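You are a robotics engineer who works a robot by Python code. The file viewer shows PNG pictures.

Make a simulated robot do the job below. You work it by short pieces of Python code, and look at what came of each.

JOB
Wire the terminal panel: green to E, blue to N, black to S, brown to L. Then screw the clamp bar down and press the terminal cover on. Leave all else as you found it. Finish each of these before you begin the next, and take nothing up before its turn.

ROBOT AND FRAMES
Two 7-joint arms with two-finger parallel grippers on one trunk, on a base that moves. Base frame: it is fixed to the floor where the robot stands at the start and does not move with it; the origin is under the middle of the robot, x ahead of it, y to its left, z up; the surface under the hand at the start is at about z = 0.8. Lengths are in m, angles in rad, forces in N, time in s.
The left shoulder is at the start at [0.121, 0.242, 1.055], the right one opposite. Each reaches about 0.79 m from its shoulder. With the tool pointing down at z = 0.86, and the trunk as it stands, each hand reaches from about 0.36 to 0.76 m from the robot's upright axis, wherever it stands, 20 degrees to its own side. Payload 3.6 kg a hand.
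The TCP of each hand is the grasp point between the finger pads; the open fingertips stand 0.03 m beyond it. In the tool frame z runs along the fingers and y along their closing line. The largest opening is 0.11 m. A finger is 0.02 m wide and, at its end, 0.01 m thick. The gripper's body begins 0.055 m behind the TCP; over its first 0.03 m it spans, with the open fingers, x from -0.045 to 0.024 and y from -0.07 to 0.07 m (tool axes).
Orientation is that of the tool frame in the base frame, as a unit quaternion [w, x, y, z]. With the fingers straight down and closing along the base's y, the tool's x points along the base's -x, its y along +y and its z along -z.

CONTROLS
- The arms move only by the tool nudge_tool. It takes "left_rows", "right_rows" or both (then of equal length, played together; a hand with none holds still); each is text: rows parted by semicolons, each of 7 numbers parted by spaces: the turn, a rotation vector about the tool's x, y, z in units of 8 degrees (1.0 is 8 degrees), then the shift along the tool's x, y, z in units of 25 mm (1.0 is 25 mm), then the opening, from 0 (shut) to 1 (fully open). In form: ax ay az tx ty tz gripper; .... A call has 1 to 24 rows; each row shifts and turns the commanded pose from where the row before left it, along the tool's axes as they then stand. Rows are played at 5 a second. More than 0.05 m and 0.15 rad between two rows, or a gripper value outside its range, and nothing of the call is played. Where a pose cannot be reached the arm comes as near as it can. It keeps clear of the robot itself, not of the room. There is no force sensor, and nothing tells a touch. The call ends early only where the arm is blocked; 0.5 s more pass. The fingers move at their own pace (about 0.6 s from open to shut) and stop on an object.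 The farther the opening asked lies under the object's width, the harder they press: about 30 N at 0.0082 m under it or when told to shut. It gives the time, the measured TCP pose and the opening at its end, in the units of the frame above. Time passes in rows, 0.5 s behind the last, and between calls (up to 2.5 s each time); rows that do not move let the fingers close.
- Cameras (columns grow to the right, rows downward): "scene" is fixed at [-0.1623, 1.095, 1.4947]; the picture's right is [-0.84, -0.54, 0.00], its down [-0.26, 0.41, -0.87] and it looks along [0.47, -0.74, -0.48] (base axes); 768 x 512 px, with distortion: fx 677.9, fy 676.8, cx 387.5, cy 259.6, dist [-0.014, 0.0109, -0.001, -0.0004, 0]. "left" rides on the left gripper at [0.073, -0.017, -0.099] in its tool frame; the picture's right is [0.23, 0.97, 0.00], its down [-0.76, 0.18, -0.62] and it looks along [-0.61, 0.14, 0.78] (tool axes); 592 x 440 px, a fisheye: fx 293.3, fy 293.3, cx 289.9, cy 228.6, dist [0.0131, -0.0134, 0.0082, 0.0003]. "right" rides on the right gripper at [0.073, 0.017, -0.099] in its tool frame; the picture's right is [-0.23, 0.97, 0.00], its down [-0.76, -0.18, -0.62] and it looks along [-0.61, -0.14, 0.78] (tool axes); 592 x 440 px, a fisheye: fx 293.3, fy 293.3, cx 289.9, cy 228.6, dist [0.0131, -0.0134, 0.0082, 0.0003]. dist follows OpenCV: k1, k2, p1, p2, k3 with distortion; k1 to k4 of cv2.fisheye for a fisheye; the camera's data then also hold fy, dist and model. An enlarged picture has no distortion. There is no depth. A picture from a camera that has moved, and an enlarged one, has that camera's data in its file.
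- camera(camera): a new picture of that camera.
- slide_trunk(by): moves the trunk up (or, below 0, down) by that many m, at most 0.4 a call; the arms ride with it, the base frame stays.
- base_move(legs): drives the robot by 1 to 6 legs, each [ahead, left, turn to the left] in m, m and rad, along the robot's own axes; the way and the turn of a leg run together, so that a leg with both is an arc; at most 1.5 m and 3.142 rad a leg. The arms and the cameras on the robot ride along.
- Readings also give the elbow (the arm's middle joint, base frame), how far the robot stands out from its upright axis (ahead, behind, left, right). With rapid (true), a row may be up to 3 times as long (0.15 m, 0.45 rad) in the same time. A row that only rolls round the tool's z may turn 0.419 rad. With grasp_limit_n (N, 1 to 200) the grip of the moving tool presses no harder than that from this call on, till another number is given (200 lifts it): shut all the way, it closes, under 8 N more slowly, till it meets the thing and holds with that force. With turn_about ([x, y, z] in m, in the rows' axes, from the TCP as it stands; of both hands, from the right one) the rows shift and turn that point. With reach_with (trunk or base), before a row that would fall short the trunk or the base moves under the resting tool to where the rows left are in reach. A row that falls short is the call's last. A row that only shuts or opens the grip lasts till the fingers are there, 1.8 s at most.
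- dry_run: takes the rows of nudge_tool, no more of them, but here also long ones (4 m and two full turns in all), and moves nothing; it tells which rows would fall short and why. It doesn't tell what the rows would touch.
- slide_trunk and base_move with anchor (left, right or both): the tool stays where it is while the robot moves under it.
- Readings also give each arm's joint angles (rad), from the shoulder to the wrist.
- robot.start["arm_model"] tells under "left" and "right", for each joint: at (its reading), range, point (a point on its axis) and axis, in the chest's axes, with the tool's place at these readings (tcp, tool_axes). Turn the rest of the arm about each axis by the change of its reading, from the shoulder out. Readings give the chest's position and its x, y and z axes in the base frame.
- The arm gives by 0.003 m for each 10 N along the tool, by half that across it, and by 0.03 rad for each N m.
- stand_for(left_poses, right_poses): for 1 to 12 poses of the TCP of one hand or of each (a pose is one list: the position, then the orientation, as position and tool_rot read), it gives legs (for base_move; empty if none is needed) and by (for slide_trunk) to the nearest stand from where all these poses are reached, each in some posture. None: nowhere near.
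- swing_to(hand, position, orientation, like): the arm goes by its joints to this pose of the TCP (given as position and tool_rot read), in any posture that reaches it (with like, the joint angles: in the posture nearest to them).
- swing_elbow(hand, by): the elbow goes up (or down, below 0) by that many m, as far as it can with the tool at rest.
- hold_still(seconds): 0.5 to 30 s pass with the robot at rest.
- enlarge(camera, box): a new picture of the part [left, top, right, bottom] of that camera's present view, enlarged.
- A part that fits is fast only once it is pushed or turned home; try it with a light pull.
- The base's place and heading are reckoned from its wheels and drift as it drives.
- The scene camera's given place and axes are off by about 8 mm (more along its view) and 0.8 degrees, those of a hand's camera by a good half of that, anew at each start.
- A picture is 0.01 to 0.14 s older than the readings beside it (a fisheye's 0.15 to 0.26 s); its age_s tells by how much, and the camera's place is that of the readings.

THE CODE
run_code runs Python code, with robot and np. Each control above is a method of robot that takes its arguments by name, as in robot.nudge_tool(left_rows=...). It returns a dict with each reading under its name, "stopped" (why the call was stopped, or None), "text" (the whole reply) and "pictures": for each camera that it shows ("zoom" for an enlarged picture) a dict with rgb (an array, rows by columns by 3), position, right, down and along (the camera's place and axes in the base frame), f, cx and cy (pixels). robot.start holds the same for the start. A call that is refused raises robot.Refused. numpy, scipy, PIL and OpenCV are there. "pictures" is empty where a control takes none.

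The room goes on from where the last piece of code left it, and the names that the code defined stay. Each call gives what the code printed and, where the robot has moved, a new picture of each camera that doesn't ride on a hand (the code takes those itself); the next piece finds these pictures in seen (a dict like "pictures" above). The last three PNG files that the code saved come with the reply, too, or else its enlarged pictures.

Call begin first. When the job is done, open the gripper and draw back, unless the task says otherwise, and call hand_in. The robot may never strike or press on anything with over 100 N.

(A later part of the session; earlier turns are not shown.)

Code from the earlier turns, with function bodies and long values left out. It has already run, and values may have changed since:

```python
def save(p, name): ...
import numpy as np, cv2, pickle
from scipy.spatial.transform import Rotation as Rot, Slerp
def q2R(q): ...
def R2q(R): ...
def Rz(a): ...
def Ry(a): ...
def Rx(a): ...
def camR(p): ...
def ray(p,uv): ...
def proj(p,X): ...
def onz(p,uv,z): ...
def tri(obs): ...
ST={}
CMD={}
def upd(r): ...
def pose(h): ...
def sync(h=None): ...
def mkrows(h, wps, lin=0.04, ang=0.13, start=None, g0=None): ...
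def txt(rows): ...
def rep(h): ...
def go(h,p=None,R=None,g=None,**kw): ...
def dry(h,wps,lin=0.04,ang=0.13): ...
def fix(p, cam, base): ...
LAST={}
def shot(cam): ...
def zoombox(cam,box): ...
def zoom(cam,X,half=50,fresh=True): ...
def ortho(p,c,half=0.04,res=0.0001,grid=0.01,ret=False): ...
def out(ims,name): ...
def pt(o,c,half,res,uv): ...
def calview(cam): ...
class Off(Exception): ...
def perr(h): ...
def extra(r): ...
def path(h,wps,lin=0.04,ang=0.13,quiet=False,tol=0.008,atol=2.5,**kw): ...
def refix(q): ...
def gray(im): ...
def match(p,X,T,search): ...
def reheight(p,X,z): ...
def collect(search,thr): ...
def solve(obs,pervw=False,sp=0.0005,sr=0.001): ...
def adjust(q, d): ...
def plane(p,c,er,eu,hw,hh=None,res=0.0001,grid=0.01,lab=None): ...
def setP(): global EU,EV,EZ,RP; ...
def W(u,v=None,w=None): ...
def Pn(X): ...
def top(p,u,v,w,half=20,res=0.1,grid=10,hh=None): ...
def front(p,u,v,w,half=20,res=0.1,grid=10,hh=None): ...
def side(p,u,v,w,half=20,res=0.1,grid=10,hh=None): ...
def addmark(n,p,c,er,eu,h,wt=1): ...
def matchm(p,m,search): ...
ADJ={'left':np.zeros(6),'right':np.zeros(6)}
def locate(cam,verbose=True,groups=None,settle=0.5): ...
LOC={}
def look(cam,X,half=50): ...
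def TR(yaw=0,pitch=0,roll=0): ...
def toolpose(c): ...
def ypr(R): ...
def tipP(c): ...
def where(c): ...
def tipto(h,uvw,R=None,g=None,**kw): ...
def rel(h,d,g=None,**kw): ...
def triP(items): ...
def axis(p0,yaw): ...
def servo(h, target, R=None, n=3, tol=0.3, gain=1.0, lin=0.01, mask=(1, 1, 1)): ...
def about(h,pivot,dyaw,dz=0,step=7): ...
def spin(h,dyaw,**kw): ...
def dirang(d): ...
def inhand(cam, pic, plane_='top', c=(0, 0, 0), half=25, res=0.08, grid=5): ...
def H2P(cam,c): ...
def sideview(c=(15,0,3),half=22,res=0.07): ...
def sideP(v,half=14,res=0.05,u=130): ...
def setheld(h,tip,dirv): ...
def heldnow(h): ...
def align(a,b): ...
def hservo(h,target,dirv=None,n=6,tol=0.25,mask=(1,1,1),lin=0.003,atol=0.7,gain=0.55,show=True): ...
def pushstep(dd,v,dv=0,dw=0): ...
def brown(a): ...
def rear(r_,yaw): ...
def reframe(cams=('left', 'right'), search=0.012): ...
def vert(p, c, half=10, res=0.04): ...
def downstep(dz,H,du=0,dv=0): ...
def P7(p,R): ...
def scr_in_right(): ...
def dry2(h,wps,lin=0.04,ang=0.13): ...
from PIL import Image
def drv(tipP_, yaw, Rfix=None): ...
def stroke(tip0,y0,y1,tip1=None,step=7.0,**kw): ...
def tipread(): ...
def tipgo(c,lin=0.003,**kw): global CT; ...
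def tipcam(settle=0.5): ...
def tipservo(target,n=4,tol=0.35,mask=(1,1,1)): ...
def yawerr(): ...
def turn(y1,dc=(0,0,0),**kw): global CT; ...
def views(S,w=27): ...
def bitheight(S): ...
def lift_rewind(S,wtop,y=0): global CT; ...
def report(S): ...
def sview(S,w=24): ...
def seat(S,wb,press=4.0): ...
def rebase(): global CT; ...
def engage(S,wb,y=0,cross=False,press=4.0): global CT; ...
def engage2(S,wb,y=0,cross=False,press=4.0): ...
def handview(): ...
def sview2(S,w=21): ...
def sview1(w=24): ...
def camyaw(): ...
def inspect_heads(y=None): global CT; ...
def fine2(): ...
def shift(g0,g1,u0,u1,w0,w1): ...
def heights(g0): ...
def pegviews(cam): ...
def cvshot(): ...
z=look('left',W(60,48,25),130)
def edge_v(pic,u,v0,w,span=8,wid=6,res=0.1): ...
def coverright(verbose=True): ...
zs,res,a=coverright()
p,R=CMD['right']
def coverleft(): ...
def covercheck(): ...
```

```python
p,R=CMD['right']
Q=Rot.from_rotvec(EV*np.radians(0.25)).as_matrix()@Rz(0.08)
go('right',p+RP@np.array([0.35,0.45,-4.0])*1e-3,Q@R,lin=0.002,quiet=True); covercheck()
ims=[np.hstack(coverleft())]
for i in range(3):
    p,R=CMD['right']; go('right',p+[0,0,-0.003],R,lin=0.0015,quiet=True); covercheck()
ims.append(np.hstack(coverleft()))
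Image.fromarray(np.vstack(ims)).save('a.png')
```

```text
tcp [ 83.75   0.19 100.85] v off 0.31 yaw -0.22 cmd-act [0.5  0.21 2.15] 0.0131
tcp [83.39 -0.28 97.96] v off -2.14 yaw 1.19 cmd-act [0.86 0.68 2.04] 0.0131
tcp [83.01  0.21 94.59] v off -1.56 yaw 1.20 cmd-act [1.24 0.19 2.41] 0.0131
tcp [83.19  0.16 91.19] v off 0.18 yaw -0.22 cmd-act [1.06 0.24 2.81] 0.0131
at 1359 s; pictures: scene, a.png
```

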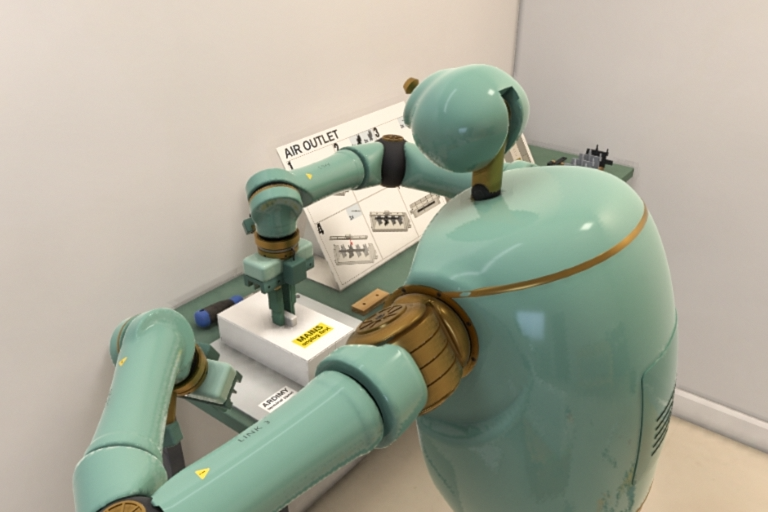

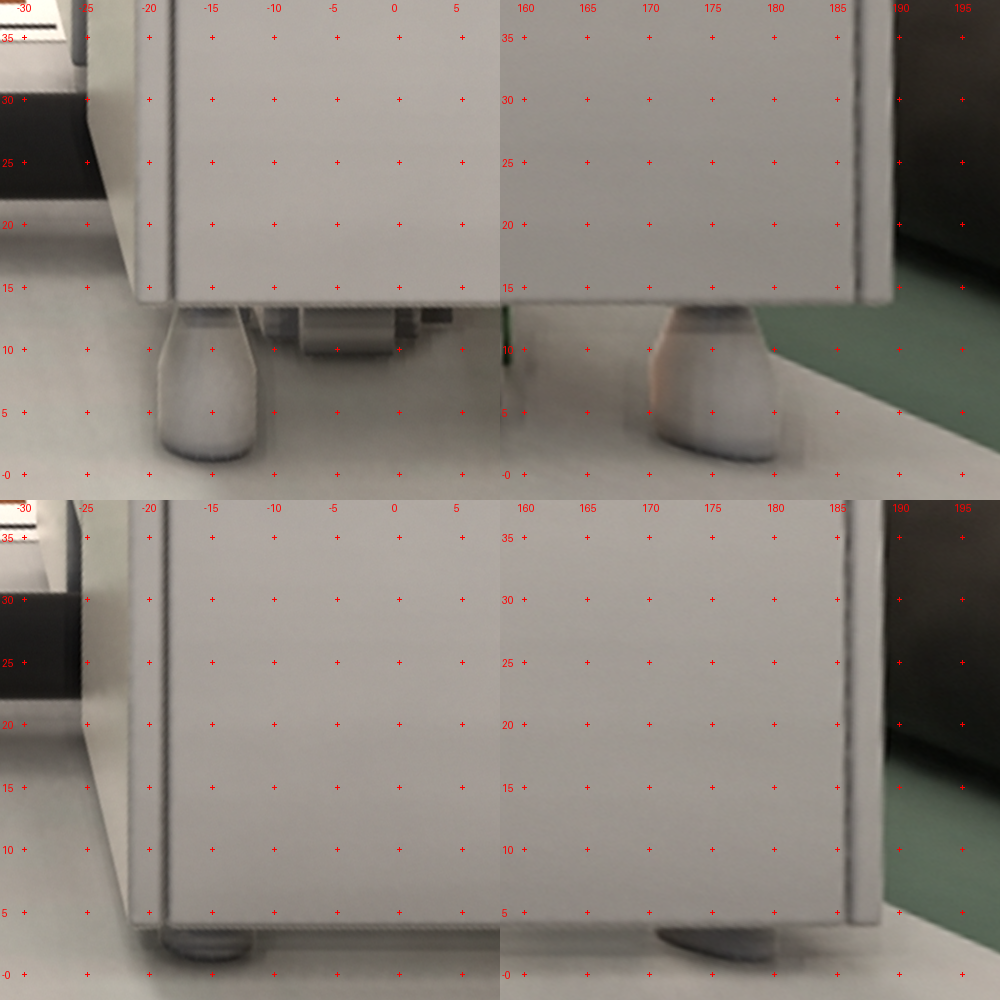

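```python
def rimviews():
    locate('left',verbose=False,settle=0)
    z1=look('left',W(-15,52,8),26); z2=look('left',W(182,52,8),24)
    return np.hstack([side(z1,-14,55.2,3,12,0.05,2,5),side(z2,180,55.2,3,12,0.05,2,5)])
ims=[]
for i in range(4):
    p,R=CMD['right']; go('right',p+[0,0,-0.002],R,lin=0.001,quiet=True,tol=0.02); covercheck(); ims.append(rimviews())
Image.fromarray(np.vstack(ims)).save('a.png')
```

```text
tcp [83.12 -0.37 88.78] v off -0.24 yaw -0.13 cmd-act [1.13 0.77 3.22] 0.0131
tcp [83.22 -0.06 87.02] v off 0.02 yaw -0.20 cmd-act [1.03 0.46 2.98] 0.0131
tcp [83.22 -0.07 87.02] v off -0.01 yaw -0.18 cmd-act [1.03 0.47 0.98] 0.0131
tcp [83.21 -0.08 87.02] v off -0.00 yaw -0.19 cmd-act [ 1.04  0.48 -1.02] 0.0131
at 1364 s; pictures: scene, a.png
```

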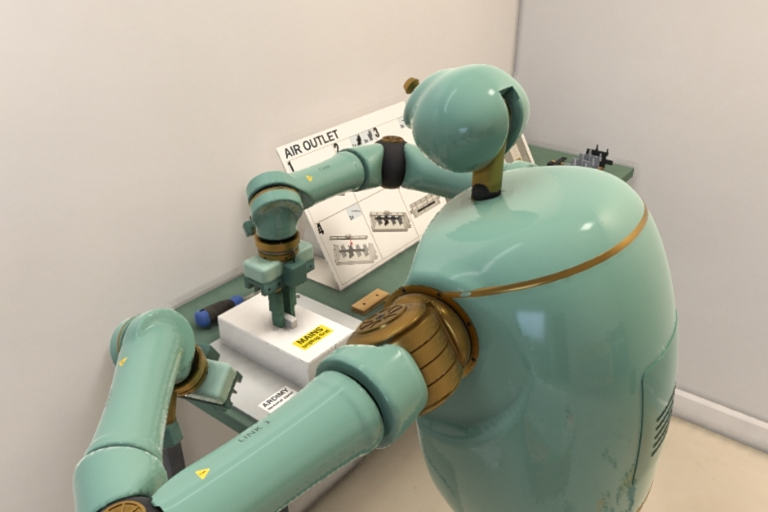

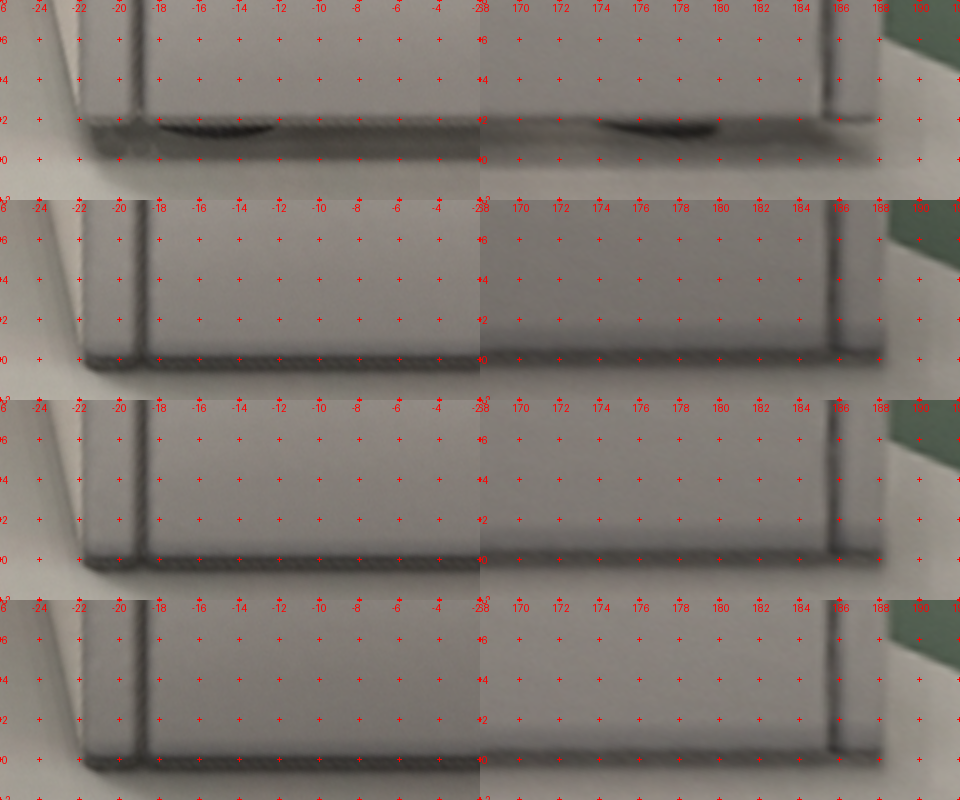

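```python
ims=[]
for i in range(3):
    p,R=CMD['right']; go('right',p+[0,0,-0.0023],R,lin=0.001,quiet=True,tol=0.02); covercheck()
ims.append(rimviews())
upd(robot.hold_still(seconds=1.0))
a=Pn(toolpose('right')[0]); e=(Pn(CMD['right'][0])-a)[2]
p,R=CMD['right']; go('right',p+[0,0,(2.8-e)*1e-3],R,lin=0.002,quiet=True,tol=0.02); covercheck(); ims.append(rimviews())
for i in range(2):
    p,R=CMD['right']; go('right',p+[0,0,0.0012],R,lin=0.001,quiet=True,tol=0.02); covercheck(); ims.append(rimviews())
Image.fromarray(np.vstack(ims)).save('a.png')
```

```text
tcp [83.21 -0.06 87.02] v off -0.01 yaw -0.18 cmd-act [ 1.04  0.46 -3.32] 0.0131
tcp [83.21 -0.06 87.02] v off -0.00 yaw -0.18 cmd-act [ 1.04  0.46 -5.62] 0.0131
tcp [83.18  0.11 87.16] v off 0.20 yaw -0.17 cmd-act [ 1.07  0.29 -8.06] 0.0131
tcp [83.19  0.12 87.16] v off 0.22 yaw -0.18 cmd-act [1.06 0.28 2.8 ] 0.0131
tcp [83.18  0.11 87.16] v off 0.20 yaw -0.18 cmd-act [1.07 0.29 3.99] 0.0131
tcp [83.19  0.1  87.16] v off 0.21 yaw -0.18 cmd-act [1.06 0.3  5.19] 0.0131
at 1372 s; pictures: scene, a.png
```

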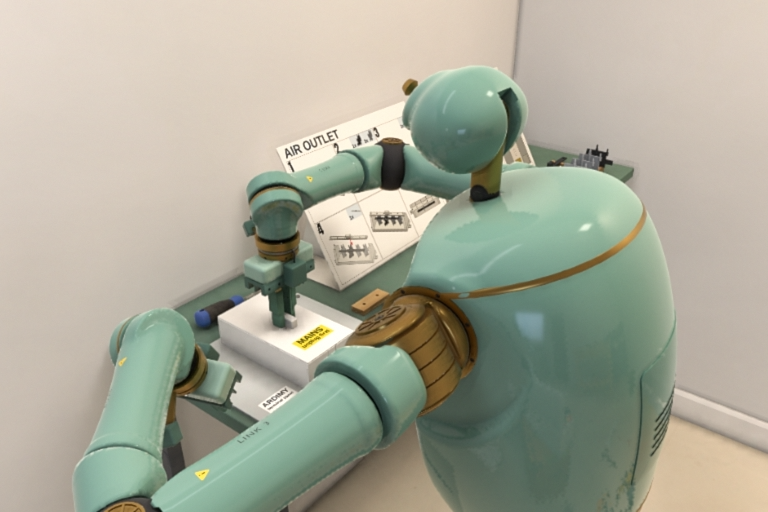

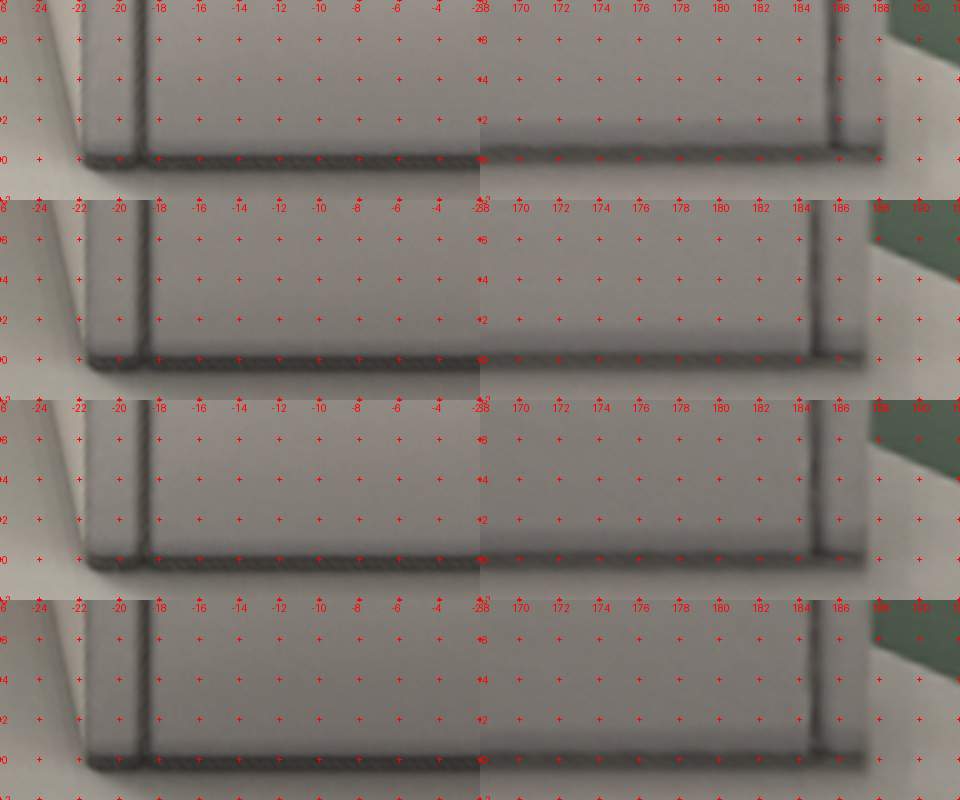

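```python
ims=[]
p,R=CMD['right']; go('right',p+[0,0,0.0012],R,lin=0.001,quiet=True,tol=0.02); covercheck(); ims.append(rimviews())
a=Pn(toolpose('right')[0]); e=(Pn(CMD['right'][0])-a)[2]
p,R=CMD['right']; go('right',p+[0,0,(-6-e)*1e-3],R,lin=0.0012,quiet=True,tol=0.02); covercheck(); ims.append(rimviews())
a=Pn(toolpose('right')[0]); e=(Pn(CMD['right'][0])-a)[2]
p,R=CMD['right']; go('right',p+[0,0,(2.3-e)*1e-3],R,lin=0.002,quiet=True,tol=0.02); covercheck()
Image.fromarray(np.vstack(ims)).save('a.png')
```

```text
tcp [83.42 -0.24 91.05] v off -0.16 yaw -0.20 cmd-act [0.83 0.64 2.51] 0.0131
tcp [82.88 -0.35 86.99] v off -0.29 yaw -0.05 cmd-act [ 1.37  0.75 -1.94] 0.0131
tcp [83.24 -0.11 87.  ] v off -0.06 yaw -0.13 cmd-act [1.01 0.51 2.29] 0.0131
at 1377 s; pictures: scene, a.png
```

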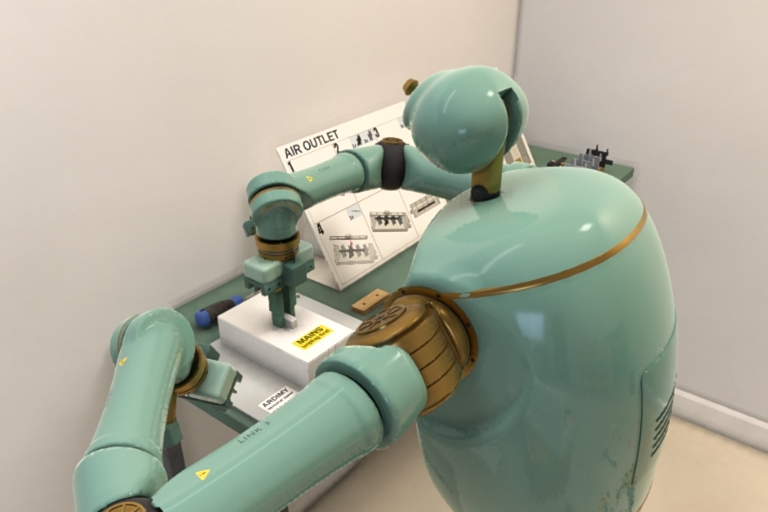

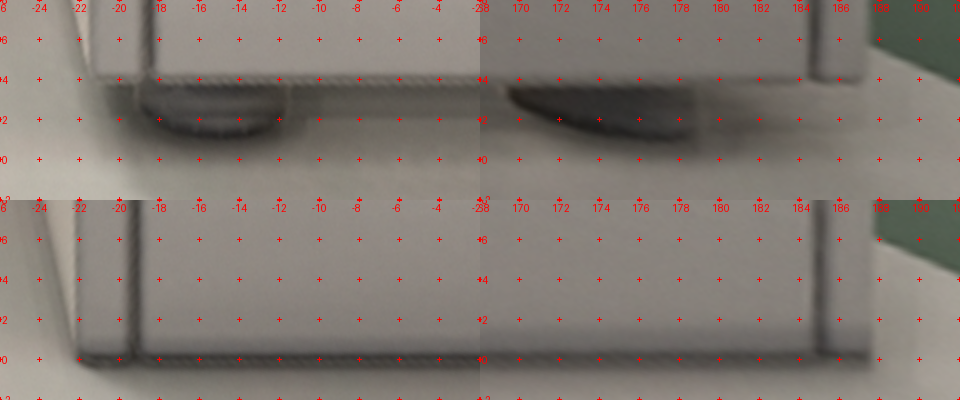

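```python
def force_to(target):
    a=Pn(toolpose('right')[0]); e=(Pn(CMD['right'][0])-a)[2]
    p,R=CMD['right']; go('right',p+[0,0,(target-e)*1e-3],R,lin=0.0012,quiet=True,tol=0.02); covercheck()
ims=[]
force_to(-8.2); upd(robot.hold_still(seconds=1.0)); ims.append(rimviews())
force_to(2.6)
force_to(4.5); ims.append(rimviews())
force_to(-5.0); ims.append(rimviews())
force_to(2.0)
Image.fromarray(np.vstack(ims)).save('a.png')
```

```text
tcp [83.31 -0.13 86.96] v off -0.10 yaw -0.12 cmd-act [ 0.94  0.53 -8.16] 0.0131
tcp [82.72  0.07 86.97] v off 0.11 yaw -0.11 cmd-act [1.53 0.33 2.58] 0.0131
tcp [83.23  0.35 88.32] v off 0.39 yaw -0.15 cmd-act [1.02 0.05 3.15] 0.0131
tcp [82.75 -0.31 86.93] v off -0.26 yaw -0.05 cmd-act [ 1.5   0.71 -3.61] 0.0131
tcp [82.87 -0.14 86.94] v off -0.07 yaw -0.12 cmd-act [1.38 0.54 2.  ] 0.0131
at 1388 s; pictures: scene, a.png
```

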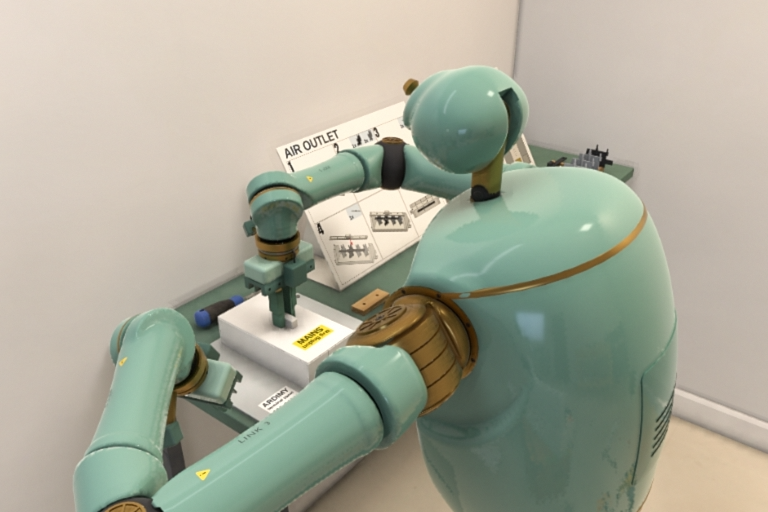

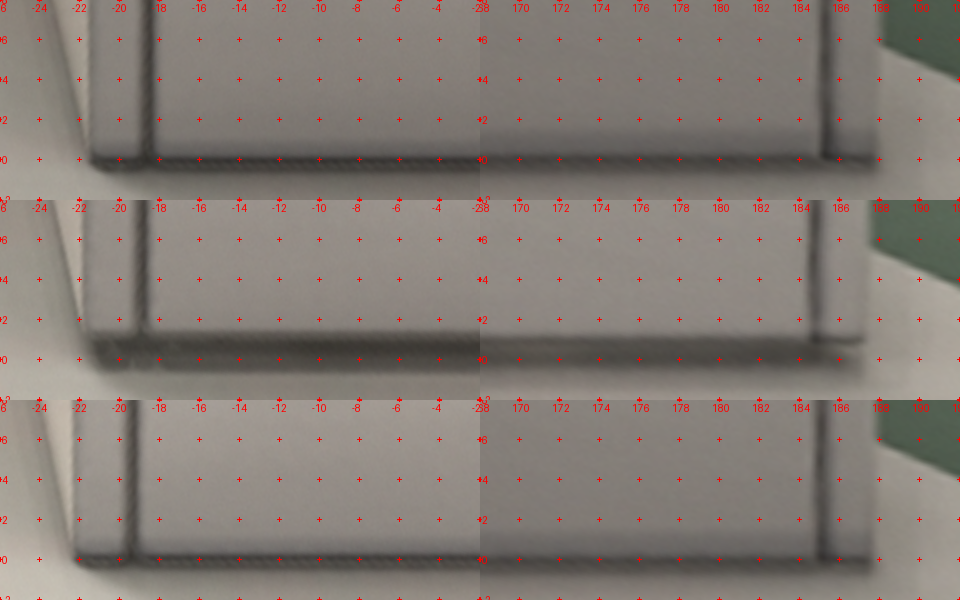

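```python
p,R=CMD['right']; go('right',p+[0,0,0.022],R,lin=0.003,quiet=True,tol=0.02); covercheck()
upd(robot.hold_still(seconds=1.0))
ims=[np.hstack(coverleft())]
Image.fromarray(np.vstack(ims)).save('a.png')
```

```text
tcp [ 83.98   0.01 107.86] v off 0.02 yaw -0.17 cmd-act [0.27 0.39 3.07] 0.0131
at 1392 s; pictures: scene, a.png
```

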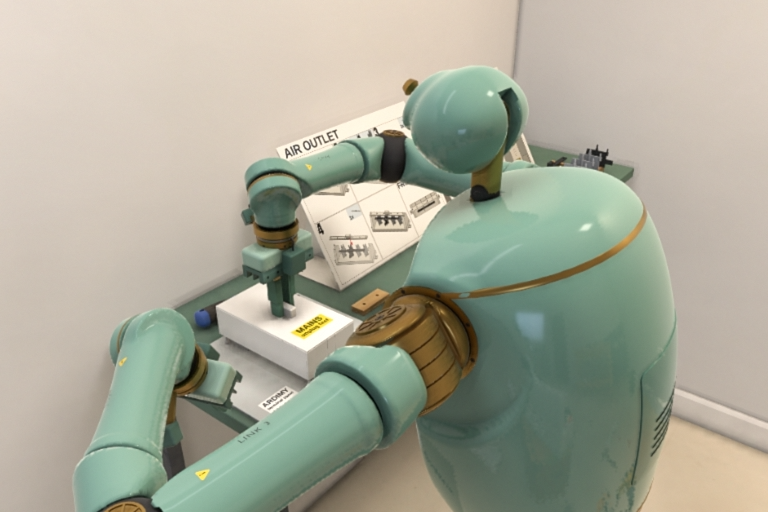

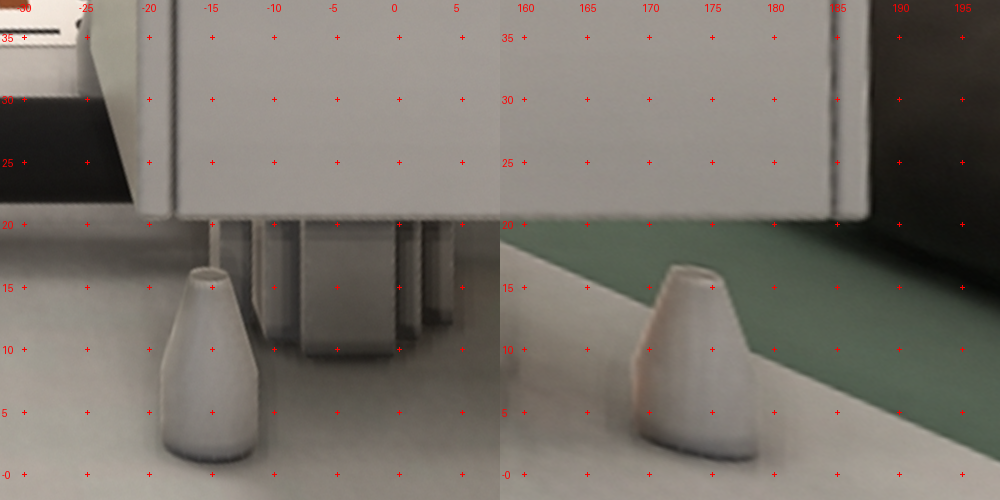

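```python
p,R=CMD['right']; go('right',p+RP@np.array([-0.3,0,-10])*1e-3,R,lin=0.002,quiet=True); covercheck()
for d in (3.5,3.5,2,2,2,2,2.3,2.3,2.3):
    p,R=CMD['right']; go('right',p+[0,0,-d*1e-3],R,lin=0.0012,quiet=True,tol=0.02); covercheck()
out(rimviews(),'a.png')
```

```text
tcp [82.81  0.33 97.64] v off 0.35 yaw -0.17 cmd-act [1.14 0.07 3.3 ] 0.0131
tcp [83.18 -0.33 94.22] v off -0.33 yaw -0.13 cmd-act [0.77 0.73 3.22] 0.0131
tcp [83.5  -0.41 90.38] v off -0.24 yaw -0.17 cmd-act [0.45 0.81 3.55] 0.0131
tcp [83.06 -0.09 88.97] v off -0.02 yaw -0.14 cmd-act [0.89 0.49 2.97] 0.0131
tcp [83.01  0.19 87.18] v off 0.16 yaw -0.15 cmd-act [0.94 0.21 2.75] 0.0131
tcp [83.01  0.17 87.18] v off 0.16 yaw -0.15 cmd-act [0.94 0.23 0.76] 0.0131
tcp [83.    0.16 87.18] v off 0.18 yaw -0.17 cmd-act [ 0.95  0.24 -1.25] 0.0131
tcp [83.    0.17 87.18] v off 0.18 yaw -0.16 cmd-act [ 0.95  0.23 -3.54] 0.0131
tcp [82.99  0.15 87.17] v off 0.19 yaw -0.17 cmd-act [ 0.96  0.25 -5.84] 0.0131
tcp [83.    0.01 87.14] v off 0.11 yaw -0.17 cmd-act [ 0.95  0.39 -8.1 ] 0.0131
at 1404 s; pictures: scene, a.png
```

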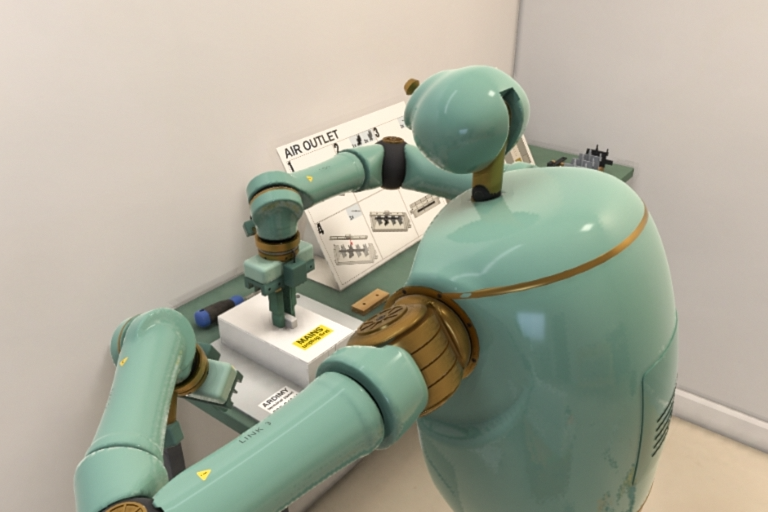

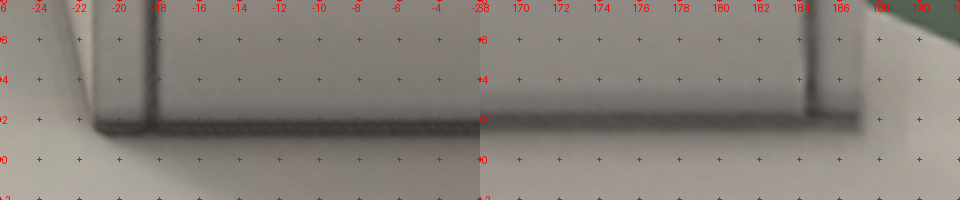

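```python
ims=[]
upd(robot.hold_still(seconds=1.0)); locate('left'); ims.append(rimviews())
force_to(2.8); upd(robot.hold_still(seconds=1.0)); ims.append(rimviews())
force_to(3.9); force_to(4.8); upd(robot.hold_still(seconds=1.0)); covercheck(); ims.append(rimviews())
Image.fromarray(np.vstack(ims)).save('a.png')
```

```text
loc left [] d [0. 0. 0.] [0. 0. 0.] rms -1.00
tcp [82.99  0.02 87.14] v off 0.11 yaw -0.16 cmd-act [0.96 0.38 2.8 ] 0.0131
tcp [82.95  0.03 87.11] v off 0.08 yaw -0.15 cmd-act [1.   0.37 3.93] 0.0131
tcp [82.95  0.03 87.11] v off 0.08 yaw -0.16 cmd-act [1.   0.37 4.8 ] 0.0131
tcp [82.96  0.04 87.11] v off 0.09 yaw -0.16 cmd-act [0.99 0.36 4.8 ] 0.0131
at 1413 s; pictures: scene, a.png
```

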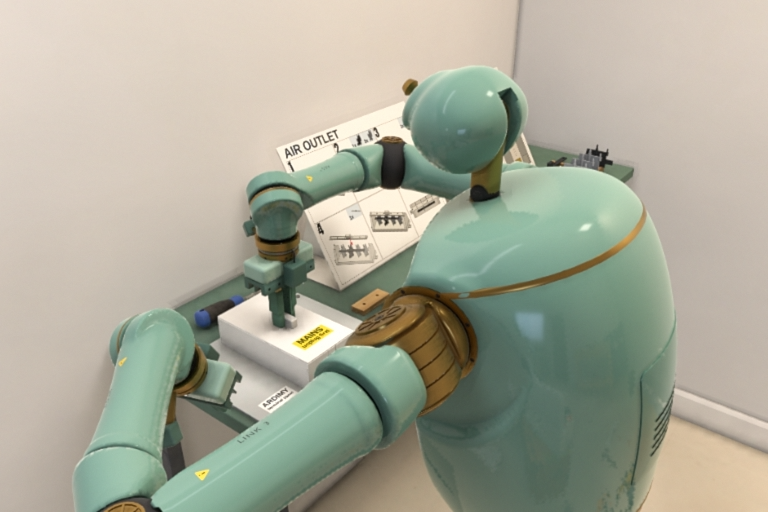

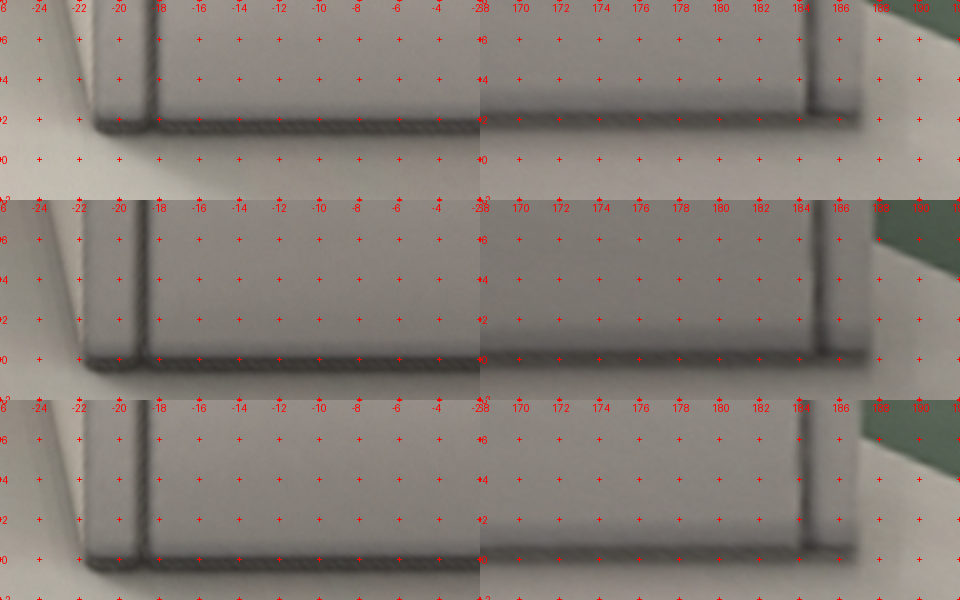

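```python
force_to(-2.0); force_to(2.0)
go('right',None,None,0.35,tol=0.02)
p,R=CMD['right']; go('right',p+[0,0,0.04],R,lin=0.008)
ims=[rimviews()]
upd(robot.hold_still(seconds=0.5)); ims.append(rimviews())
go('right',W(83,-10,220),lin=0.025)
locate('right'); out([LOC['right'],top(LOC['right'],83,0,55,150,0.5,20)],'b.png')
Image.fromarray(np.vstack(ims)).save('a.png')
```

```text
tcp [82.95  0.03 87.11] v off 0.08 yaw -0.15 cmd-act [ 1.    0.37 -2.  ] 0.0131
tcp [82.95  0.04 87.11] v off 0.10 yaw -0.16 cmd-act [1.   0.36 2.  ] 0.0131
right p [0.4658 0.3698 0.8931] err_mm [ 0.42 -2.06 -1.31] rot_err_deg [ 0.09 -0.25 -0.04] open 0.0383 t 1417.0
right p [0.4661 0.3705 0.9314] err_mm [ 0.72 -1.36 -3.01] rot_err_deg [ 0.2  -0.38 -0.04] open 0.0383 t 1418.3
right p [0.4624 0.3619 1.0219] err_mm [-0.94  0.28 -3.4 ] rot_err_deg [ 0.2  -0.26 -0.04] open 0.0383 t 1420.0
loc right ['W1', 'W2', 'A1'] d [-0.18  2.01  0.49] [-0.03 -0.01 -0.  ] rms 0.01
at 1421 s; pictures: scene, b.png, a.png
```

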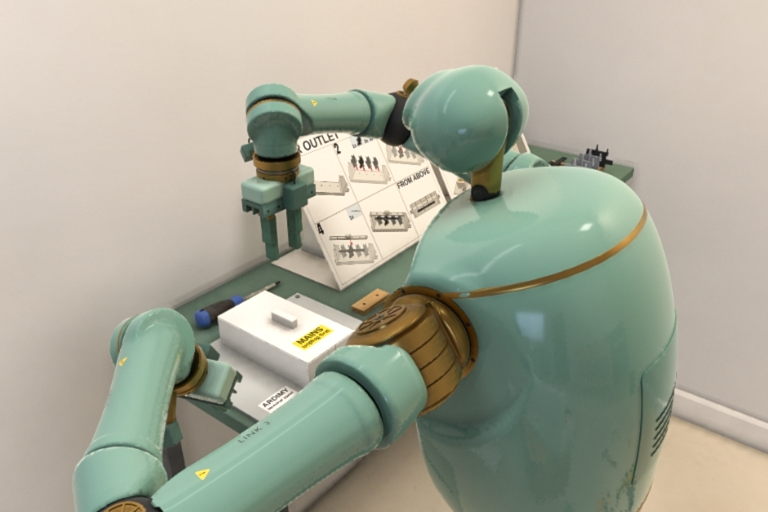

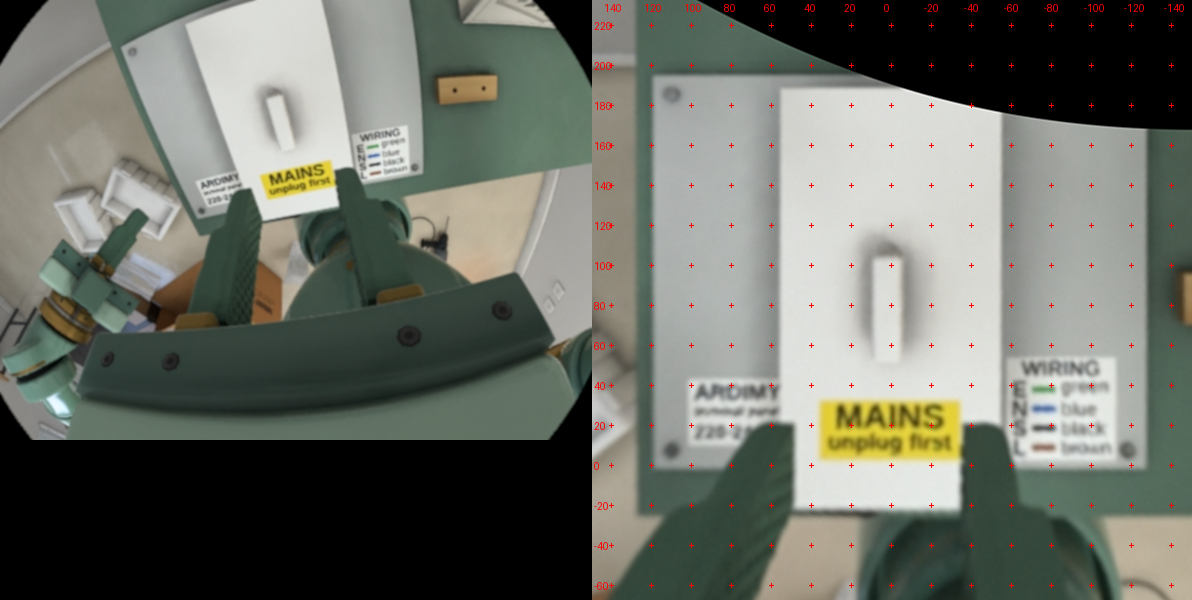

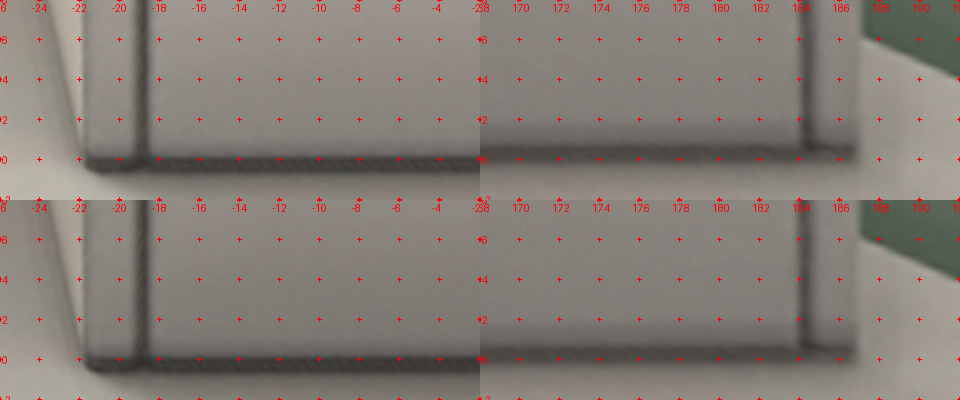

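```python
path('left',[(W(20,240,150),TR(-35,-10),0),(W(30,280,220),TR(0),1.0)],lin=0.03)
wr=[(W(60,-120,220),TR(-90),0.35),(W(10,-220,170),TR(0),0),(W(10,-215,110),TR(25,0,15),0)]
if dry2('right',wr): path('right',wr,lin=0.03)
locate('right'); z=look('right',W(20,-40,15),90)
s1=LOC['right']
path('right',[(W(10,-260,220),TR(0),1.0)],lin=0.03)
upd(robot.hold_still(seconds=1.0))
sl=shot('left'); sr=shot('right')
zs=robot.enlarge(camera='scene',box=[150,230,430,450])['pictures']['zoom']
out([s1,z],'a.png'); out([sl,sr],'b.png'); out(zs,'c.png')
```

```text
left p [0.44   0.6551 1.0243] err_mm [-1.2  -0.49 -1.  ] rot_err_deg [-0.22  0.13 -0.14] open 0.1101 t 1423.3
every row is in reach
right p [0.3694 0.1644 0.9144] err_mm [ 0.26 -1.05 -0.9 ] rot_err_deg [-0.3  -0.1  -0.03] open 0.0 t 1430.2
loc right ['W1', 'W2'] d [-1.09  0.03  0.26] [-0.   -0.02 -0.  ] rms 0.00
right p [0.3658 0.1191 1.024 ] err_mm [ 1.4 -1.6 -1.3] rot_err_deg [-0.01 -0.11 -0.14] open 0.1098 t 1431.9
at 1433 s; pictures: scene, a.png, b.png, c.png
```

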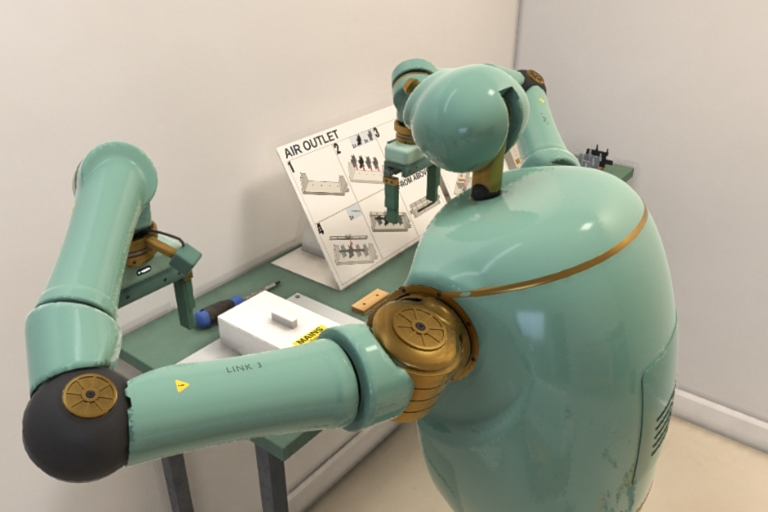

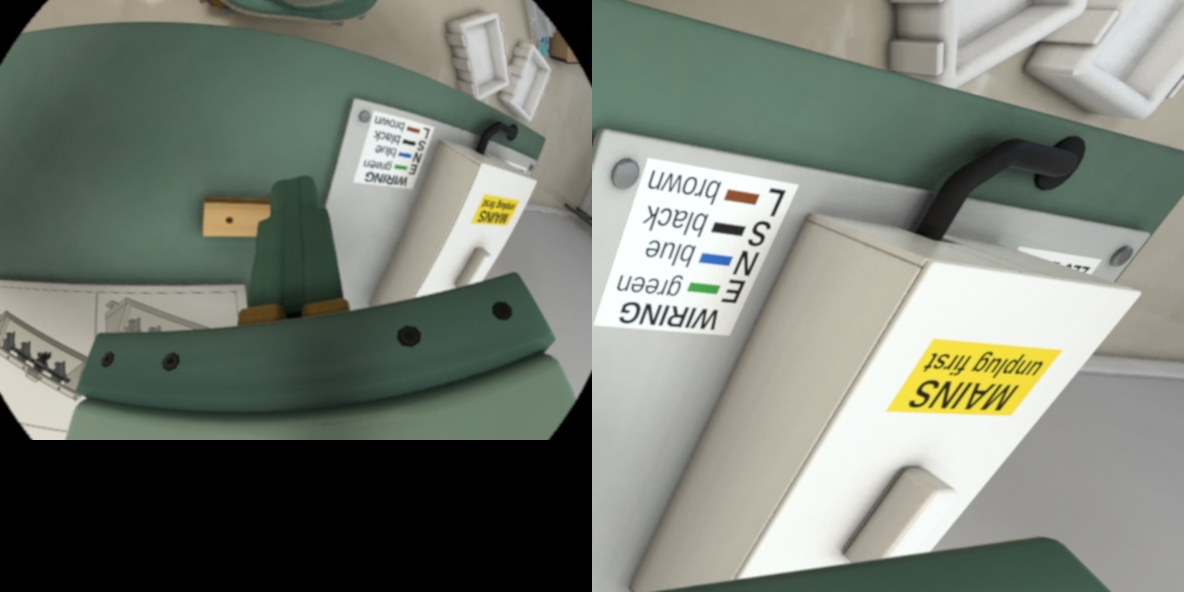

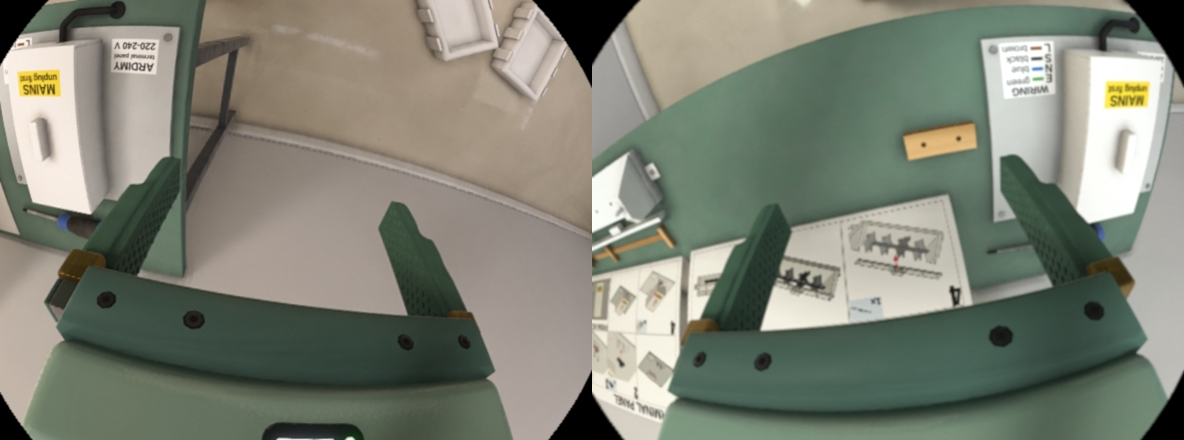

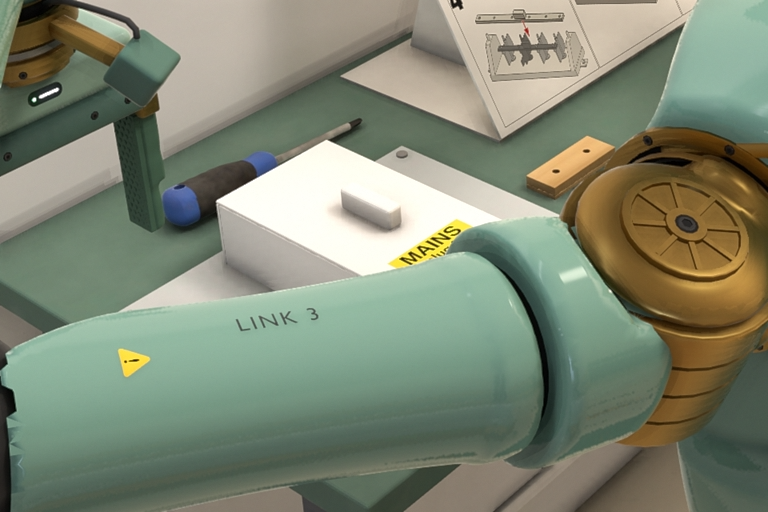

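Request:
hand_in()

```text
Handed in.
```

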